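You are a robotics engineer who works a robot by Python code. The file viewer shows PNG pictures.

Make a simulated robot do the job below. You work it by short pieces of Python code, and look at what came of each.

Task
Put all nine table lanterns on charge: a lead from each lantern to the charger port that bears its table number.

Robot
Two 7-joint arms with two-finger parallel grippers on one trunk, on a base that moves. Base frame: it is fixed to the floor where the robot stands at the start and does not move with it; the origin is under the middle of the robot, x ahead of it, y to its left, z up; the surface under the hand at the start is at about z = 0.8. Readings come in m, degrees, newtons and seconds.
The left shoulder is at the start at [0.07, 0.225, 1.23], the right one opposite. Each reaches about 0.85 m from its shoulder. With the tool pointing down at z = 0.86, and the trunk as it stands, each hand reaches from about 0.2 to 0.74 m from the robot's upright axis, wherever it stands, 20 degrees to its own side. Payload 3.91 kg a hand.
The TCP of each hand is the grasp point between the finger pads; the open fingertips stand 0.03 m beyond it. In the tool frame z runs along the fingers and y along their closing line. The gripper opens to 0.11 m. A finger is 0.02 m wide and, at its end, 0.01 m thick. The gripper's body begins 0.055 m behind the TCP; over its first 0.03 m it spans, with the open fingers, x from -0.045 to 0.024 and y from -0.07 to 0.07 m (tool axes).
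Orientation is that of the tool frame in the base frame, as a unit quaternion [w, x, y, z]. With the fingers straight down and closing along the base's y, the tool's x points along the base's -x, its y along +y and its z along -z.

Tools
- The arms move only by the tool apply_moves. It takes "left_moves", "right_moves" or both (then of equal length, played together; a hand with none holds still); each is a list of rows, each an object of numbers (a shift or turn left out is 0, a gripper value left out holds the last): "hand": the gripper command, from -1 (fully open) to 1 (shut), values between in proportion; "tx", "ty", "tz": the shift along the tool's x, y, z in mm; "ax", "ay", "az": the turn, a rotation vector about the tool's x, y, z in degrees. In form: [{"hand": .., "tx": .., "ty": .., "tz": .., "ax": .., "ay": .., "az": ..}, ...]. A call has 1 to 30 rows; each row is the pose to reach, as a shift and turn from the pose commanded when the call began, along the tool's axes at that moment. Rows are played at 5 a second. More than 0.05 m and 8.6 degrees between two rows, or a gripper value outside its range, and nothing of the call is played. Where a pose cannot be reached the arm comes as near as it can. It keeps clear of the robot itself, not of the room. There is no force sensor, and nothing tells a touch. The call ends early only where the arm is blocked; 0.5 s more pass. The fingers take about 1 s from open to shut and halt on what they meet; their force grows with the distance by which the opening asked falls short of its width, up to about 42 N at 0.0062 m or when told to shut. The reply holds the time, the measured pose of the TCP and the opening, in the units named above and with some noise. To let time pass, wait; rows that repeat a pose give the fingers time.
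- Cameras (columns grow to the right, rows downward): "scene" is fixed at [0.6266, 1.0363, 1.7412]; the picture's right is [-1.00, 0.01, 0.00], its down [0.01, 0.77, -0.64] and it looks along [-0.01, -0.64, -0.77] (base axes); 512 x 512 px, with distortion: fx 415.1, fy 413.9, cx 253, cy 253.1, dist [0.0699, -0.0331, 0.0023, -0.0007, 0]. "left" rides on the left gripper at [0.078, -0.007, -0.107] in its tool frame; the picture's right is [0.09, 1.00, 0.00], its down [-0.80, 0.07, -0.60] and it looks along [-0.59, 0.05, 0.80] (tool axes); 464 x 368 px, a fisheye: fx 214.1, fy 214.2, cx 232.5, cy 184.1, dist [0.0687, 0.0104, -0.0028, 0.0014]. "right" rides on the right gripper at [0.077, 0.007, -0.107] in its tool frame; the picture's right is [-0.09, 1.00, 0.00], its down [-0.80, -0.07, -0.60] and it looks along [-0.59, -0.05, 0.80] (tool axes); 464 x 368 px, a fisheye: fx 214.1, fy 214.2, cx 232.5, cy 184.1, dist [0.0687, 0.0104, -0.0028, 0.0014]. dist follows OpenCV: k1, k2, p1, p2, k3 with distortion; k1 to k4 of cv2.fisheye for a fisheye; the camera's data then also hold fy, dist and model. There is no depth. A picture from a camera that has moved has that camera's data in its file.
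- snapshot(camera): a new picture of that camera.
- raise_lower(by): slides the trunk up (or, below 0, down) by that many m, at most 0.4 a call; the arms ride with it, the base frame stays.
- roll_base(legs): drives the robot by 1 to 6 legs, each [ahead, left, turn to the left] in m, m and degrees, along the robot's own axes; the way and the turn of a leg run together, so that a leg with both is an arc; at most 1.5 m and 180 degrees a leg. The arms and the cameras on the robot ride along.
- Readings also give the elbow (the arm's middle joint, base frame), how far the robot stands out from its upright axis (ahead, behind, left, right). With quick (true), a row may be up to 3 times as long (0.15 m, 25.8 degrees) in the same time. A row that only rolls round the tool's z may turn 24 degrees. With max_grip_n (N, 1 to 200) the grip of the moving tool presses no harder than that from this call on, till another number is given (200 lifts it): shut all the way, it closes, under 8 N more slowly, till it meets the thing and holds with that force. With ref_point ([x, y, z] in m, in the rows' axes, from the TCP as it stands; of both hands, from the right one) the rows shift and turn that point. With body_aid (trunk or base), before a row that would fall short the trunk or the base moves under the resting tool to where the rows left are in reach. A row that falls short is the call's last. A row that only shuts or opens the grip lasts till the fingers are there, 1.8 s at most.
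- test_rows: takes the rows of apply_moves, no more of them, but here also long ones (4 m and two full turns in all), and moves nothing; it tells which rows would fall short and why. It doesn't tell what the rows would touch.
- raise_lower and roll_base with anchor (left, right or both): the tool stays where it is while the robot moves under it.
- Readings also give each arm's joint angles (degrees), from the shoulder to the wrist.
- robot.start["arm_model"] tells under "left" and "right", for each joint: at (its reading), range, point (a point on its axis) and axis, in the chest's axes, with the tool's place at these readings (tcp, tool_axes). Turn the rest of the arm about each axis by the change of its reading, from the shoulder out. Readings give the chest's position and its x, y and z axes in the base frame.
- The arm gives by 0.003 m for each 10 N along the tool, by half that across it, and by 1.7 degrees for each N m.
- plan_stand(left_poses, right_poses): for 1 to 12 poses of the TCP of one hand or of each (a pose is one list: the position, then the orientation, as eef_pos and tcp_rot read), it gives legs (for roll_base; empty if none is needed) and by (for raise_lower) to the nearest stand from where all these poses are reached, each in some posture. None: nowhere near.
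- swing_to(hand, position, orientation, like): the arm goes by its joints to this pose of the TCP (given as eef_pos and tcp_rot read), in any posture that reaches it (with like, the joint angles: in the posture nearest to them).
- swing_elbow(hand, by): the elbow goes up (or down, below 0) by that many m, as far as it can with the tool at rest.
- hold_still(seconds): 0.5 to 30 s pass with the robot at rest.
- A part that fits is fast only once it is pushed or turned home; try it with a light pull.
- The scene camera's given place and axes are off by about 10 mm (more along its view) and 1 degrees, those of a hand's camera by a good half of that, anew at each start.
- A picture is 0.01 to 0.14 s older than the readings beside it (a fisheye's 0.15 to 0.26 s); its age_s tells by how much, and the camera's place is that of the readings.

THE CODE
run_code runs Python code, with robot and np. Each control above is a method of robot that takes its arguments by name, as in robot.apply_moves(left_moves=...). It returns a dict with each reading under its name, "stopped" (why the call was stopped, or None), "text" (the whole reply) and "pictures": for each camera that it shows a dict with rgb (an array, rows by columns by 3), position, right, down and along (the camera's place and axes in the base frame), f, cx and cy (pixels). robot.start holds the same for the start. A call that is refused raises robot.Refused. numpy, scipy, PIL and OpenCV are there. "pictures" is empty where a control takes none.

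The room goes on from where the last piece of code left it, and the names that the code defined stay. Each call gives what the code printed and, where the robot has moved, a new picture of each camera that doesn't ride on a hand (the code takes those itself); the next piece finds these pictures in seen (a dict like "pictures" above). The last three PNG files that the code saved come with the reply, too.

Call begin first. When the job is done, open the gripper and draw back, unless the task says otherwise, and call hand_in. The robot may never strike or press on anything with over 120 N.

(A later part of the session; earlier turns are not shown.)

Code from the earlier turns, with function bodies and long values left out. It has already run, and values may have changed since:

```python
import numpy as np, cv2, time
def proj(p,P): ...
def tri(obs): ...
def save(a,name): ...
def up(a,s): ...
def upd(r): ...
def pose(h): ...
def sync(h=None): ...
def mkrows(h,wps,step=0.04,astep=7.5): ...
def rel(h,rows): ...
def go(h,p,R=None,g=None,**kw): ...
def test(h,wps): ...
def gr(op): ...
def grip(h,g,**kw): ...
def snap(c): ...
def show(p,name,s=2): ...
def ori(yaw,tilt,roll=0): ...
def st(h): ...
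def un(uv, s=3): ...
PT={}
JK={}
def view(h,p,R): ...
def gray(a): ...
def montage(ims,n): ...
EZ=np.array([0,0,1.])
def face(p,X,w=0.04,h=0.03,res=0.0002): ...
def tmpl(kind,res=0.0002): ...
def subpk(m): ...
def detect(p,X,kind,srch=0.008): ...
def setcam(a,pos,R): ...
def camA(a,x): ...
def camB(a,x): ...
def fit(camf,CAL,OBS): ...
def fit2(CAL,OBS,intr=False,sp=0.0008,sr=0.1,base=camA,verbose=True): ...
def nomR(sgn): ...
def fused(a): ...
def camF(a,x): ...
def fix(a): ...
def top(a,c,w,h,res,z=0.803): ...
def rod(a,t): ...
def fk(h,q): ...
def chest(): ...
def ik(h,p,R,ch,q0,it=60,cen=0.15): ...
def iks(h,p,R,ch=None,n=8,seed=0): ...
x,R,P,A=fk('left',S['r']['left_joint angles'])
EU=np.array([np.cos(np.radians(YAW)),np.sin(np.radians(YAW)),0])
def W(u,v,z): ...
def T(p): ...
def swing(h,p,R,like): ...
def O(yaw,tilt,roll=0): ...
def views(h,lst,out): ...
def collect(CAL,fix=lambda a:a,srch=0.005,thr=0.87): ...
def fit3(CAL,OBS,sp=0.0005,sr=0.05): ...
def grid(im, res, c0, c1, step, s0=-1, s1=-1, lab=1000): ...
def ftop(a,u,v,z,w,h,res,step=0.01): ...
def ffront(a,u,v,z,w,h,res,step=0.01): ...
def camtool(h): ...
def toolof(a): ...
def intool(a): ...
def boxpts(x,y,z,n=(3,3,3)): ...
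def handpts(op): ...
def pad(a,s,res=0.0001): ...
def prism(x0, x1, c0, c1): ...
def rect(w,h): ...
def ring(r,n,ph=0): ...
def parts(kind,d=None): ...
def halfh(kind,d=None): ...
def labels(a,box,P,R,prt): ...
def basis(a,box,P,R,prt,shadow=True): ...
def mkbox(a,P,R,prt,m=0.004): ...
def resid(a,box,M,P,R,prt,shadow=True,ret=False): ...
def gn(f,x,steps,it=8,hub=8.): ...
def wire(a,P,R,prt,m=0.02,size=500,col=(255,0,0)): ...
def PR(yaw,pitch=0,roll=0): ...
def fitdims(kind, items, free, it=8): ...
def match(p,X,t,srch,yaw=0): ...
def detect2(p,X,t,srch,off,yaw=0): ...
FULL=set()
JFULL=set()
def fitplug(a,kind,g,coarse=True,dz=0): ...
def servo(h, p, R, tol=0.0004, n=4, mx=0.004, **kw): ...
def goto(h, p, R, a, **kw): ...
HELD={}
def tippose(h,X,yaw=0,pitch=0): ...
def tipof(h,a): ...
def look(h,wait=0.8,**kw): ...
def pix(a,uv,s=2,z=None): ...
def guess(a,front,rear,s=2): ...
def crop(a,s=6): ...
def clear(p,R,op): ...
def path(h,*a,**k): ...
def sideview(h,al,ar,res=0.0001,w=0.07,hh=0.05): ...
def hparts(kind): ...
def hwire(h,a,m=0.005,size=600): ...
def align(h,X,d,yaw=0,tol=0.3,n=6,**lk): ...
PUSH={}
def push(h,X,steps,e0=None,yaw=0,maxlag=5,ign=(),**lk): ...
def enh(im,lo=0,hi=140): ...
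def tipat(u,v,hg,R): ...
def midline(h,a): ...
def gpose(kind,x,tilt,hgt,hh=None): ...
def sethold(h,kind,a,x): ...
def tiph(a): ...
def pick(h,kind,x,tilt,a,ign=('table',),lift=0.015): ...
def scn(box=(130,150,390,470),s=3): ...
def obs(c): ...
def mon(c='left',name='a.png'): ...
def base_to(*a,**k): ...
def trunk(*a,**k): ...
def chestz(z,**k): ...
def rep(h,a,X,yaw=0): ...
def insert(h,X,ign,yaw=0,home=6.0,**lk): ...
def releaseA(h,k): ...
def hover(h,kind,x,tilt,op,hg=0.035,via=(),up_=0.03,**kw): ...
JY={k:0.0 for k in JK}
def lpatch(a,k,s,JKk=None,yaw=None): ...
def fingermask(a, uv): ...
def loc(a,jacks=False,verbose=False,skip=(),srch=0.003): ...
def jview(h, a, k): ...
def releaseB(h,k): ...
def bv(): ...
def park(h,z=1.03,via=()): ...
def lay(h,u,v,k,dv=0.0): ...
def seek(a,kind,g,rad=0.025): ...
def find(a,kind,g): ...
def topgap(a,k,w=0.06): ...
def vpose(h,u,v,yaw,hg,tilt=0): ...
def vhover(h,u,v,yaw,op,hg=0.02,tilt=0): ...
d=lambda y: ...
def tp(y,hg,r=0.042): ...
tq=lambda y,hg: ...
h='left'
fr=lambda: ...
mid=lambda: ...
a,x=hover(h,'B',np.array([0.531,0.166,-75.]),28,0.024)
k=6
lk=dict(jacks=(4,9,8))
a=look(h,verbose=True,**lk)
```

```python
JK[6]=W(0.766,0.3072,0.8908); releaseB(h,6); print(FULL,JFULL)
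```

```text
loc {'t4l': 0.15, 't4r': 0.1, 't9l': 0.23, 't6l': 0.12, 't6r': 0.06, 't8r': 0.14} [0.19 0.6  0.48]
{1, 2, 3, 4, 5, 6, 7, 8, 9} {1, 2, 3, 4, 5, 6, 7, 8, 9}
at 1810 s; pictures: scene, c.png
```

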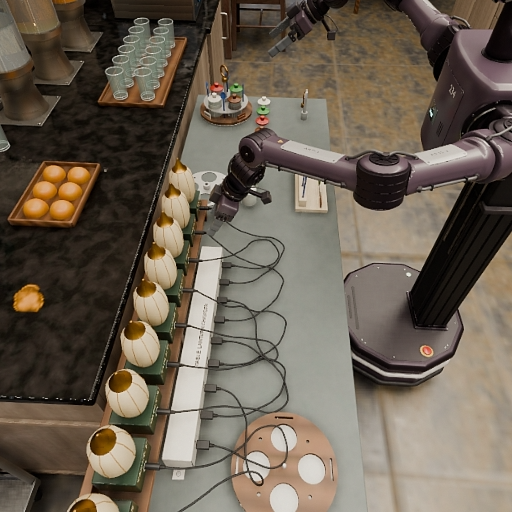

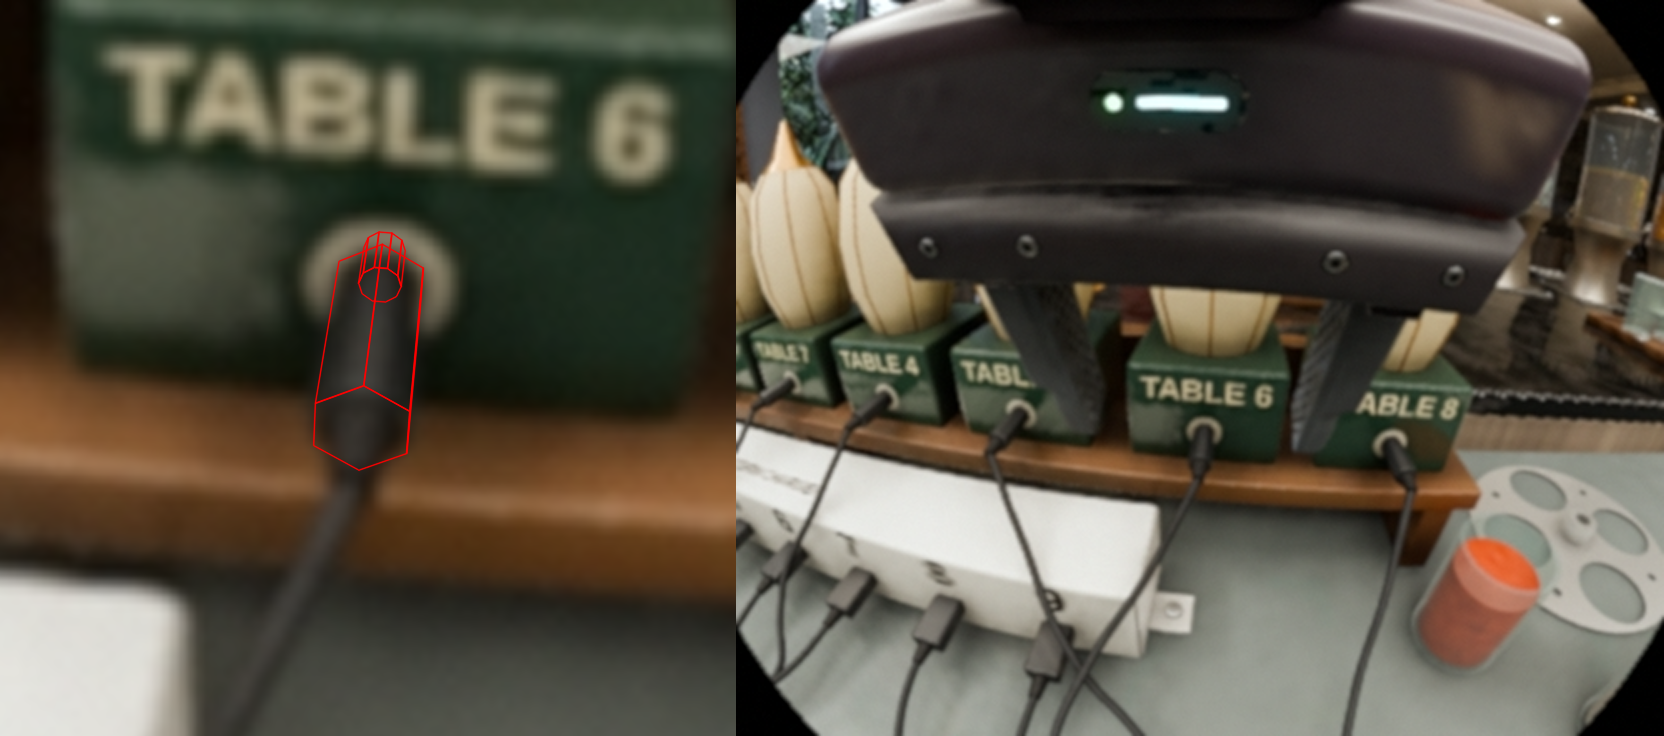

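```python
path(h,[(W(0.66,0.31,0.98),O(0,28))]); grip(h,-1)
VJ=[];VP=[]
for bvv,vs in ((0.12,(0.26,0.36)),(0.32,(0.46,0.56)),(0.52,(0.66,0.76)),(0.72,(0.86,0.96))):
    if abs(bv()-bvv)>0.02: base_to(0,bvv)
    for v in vs:
        path(h,[(W(0.70,v,0.965),O(0,26))]); VJ.append(look(h,jacks=True,wait=0.6))
        if 0.3<v<0.9: path(h,[(W(0.655,v+0.0,0.93),O(0,15))]); VP.append(look(h,wait=0.6))
    path(h,[(W(0.64,v,0.99),O(0,26))])
def best(V,X,pref):
    return min(V,key=lambda a:abs(abs(T(a['position'])[1]-T(X)[1])-pref))
def lab(im,t): im=im.copy(); cv2.putText(im,t,(8,30),cv2.FONT_HERSHEY_SIMPLEX,1,(255,255,0),2); return im
J=[lab(wire(best(VJ,JK[k],0.14),JK[k],PR(0),hparts('B')[:1],0.012,400),'lantern %d'%k) for k in range(1,10)]
P=[lab(wire(best(VP,PT[k],0.09),PT[k]-EU*0.0003,PR(0),parts('A')[:1],0.012,400),'port %d'%k) for k in range(1,10)]
save(montage(J,5),'a.png'); save(montage(P,5),'b.png'); print([a['n'] for a in VJ],[a['n'] for a in VP])
```

```text
base [0.0043 0.3211] -0.05
base [-0.0001  0.522 ] 0.05
base [0.0011 0.7244] 0.05
Traceback (most recent call last):
  File "code157", line 12, in <module>
    J=[lab(wire(best(VJ,JK[k],0.14),JK[k],PR(0),hparts('B')[:1],0.012,400),'lantern %d'%k) for k in range(1,10)]
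           ~~~~^^^^^^^^^^^^^^^^^^^^^^^^^^^^^^^^^^^^^^^^^^^^^^^^^^^^^^^^^^^
ValueError: need at least one array to concatenate
at 1849 s; pictures: scene
```

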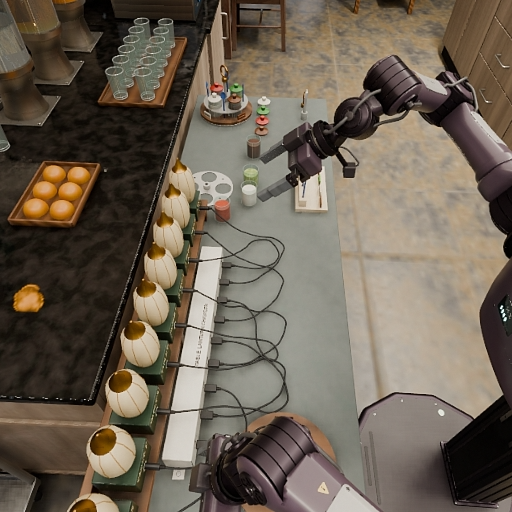

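```python
def cut(a,X,t,s=400):
    uv=proj(a,X); r=0.03/np.linalg.norm(X-a['position'])*214
    M=np.array([[-s/(2*r),0,s/2+uv[0]*s/(2*r)],[0,-s/(2*r),s/2+uv[1]*s/(2*r)]])
    return lab(cv2.warpAffine(a['rgb'],M,(s,s),flags=cv2.INTER_CUBIC),t)
J=[cut(best(VJ,JK[k],0.15),JK[k]-EU*0.008+EZ*0.004,'lantern %d'%k) for k in range(1,10)]
P=[cut(best(VP,PT[k],0.08),PT[k]-EU*0.008+EZ*0.005,'port %d'%k) for k in range(1,10)]
save(montage(J+[np.zeros_like(J[0])],5),'a.png'); save(montage(P+[np.zeros_like(J[0])],5),'b.png'); print([a['n'] for a in VJ],[a['n'] for a in VP])
```

```text
[5, 7, 7, 8, 8, 7, 7, 6] [1, 3, 2, 2, 3, 1]
at 1849 s; pictures: a.png, b.png
```

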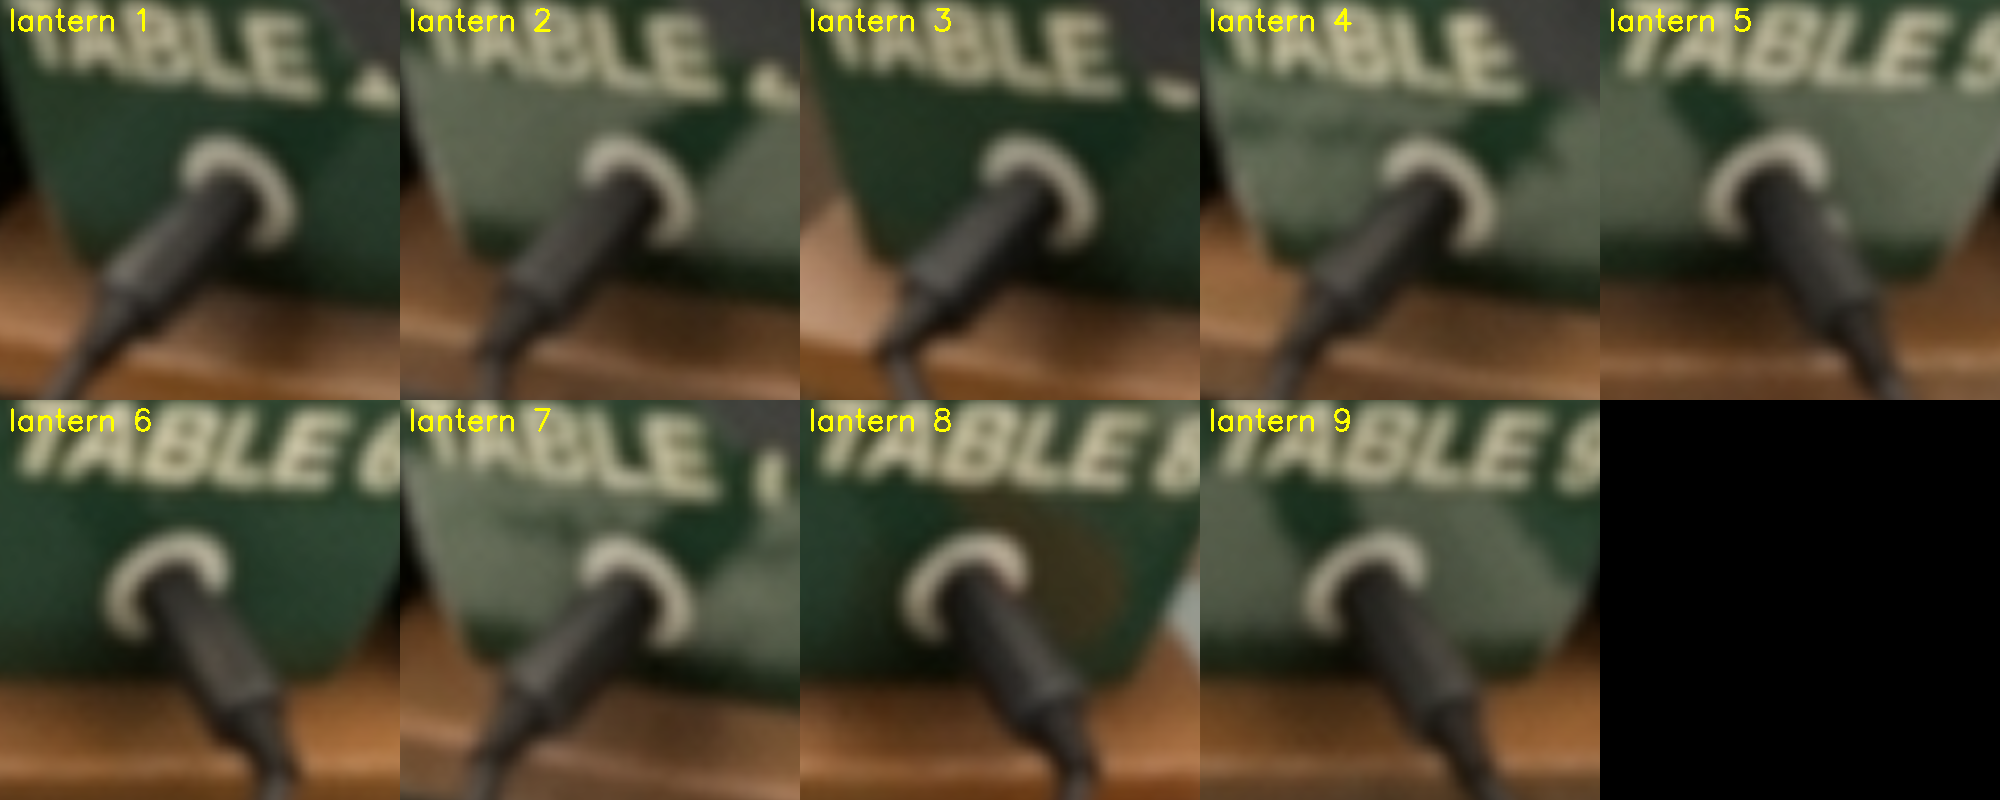

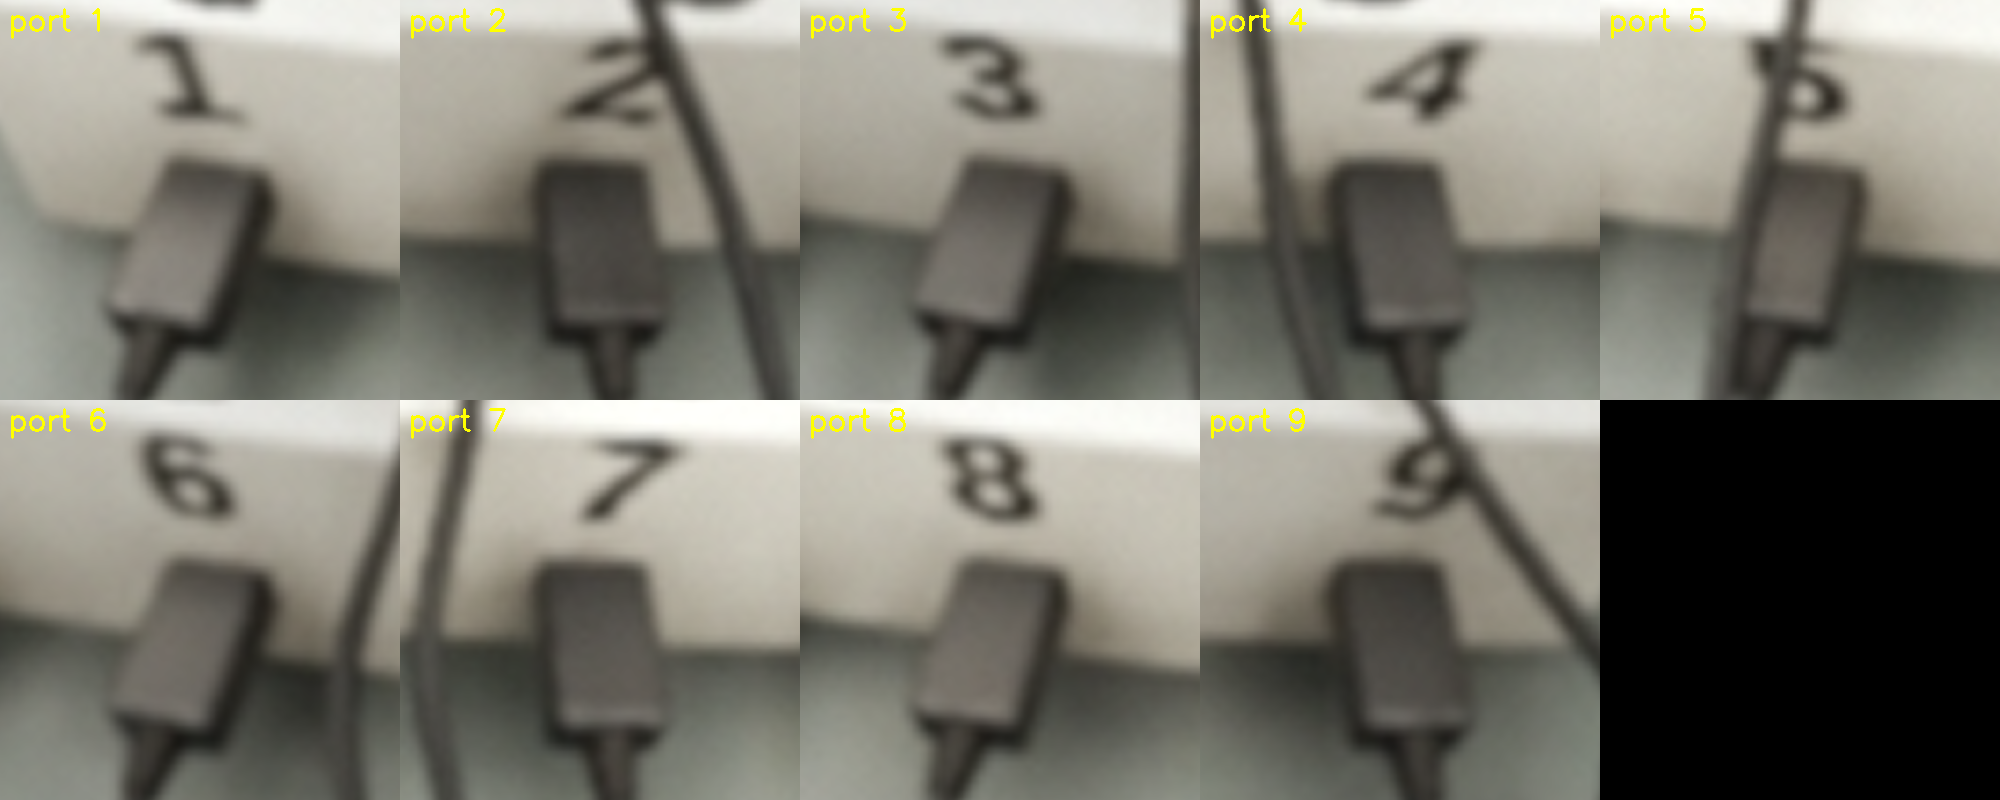

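```python
park('left',1.15); park('right',1.15); grip('right',-1)
base_to(-0.32,0.60); upd(robot.hold_still(seconds=3)); st('left'); st('right')
s0=robot.start['pictures']['scene']['rgb']; s1=snap('scene')['rgb']
save(np.hstack([up(s0[50:512,70:370],2),up(s1[50:512,70:370],2)]),'a.png')
```

```text
base [-0.3279  0.5983] 0.15
left [0.2836 0.882  1.1498] err mm [-0.2 -0.1  0.1] deg [0. 0. 0.] op 0.1099 q [114.6, 75.2, -91.9, 121.3, -69.9, -18.6, 132.7] t 1858.0
right [0.2435 0.2842 1.15  ] err mm [-0.2  0.   0.1] deg [0. 0. 0.] op 0.1097 q [107.3, 74.7, -83.8, 120.9, -71.9, -20.1, 132.7] t 1858.0
at 1858 s; pictures: scene, a.png
```

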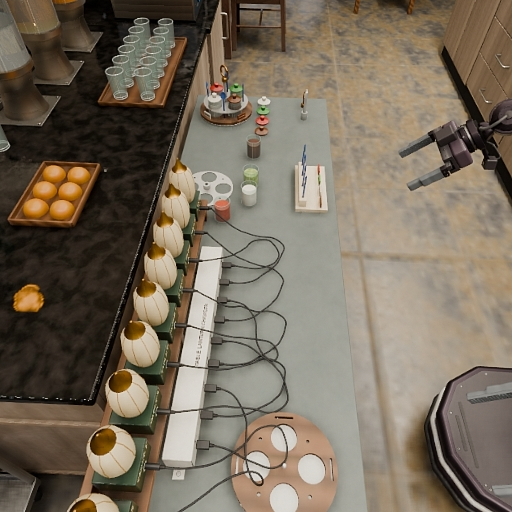

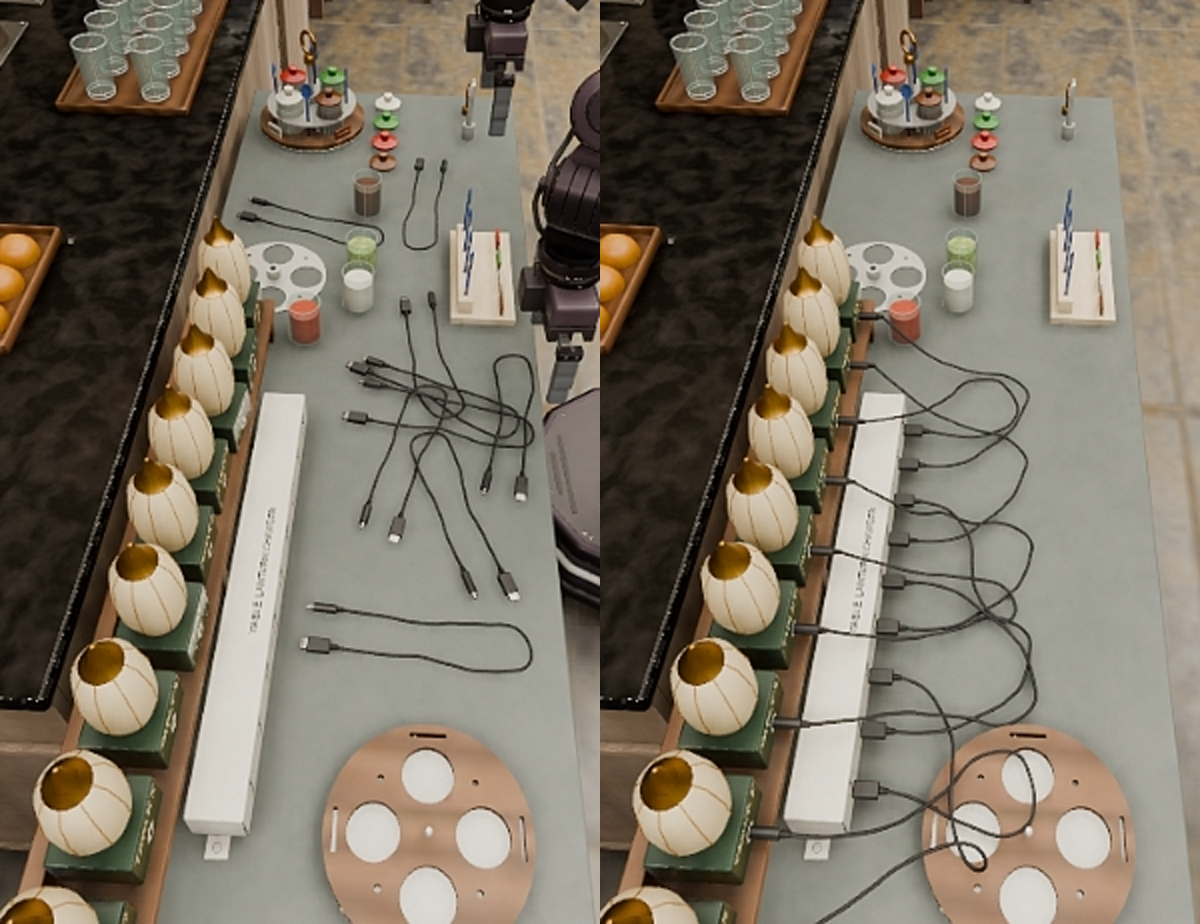

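Request:
hand_in()

```text
Handed in.
```

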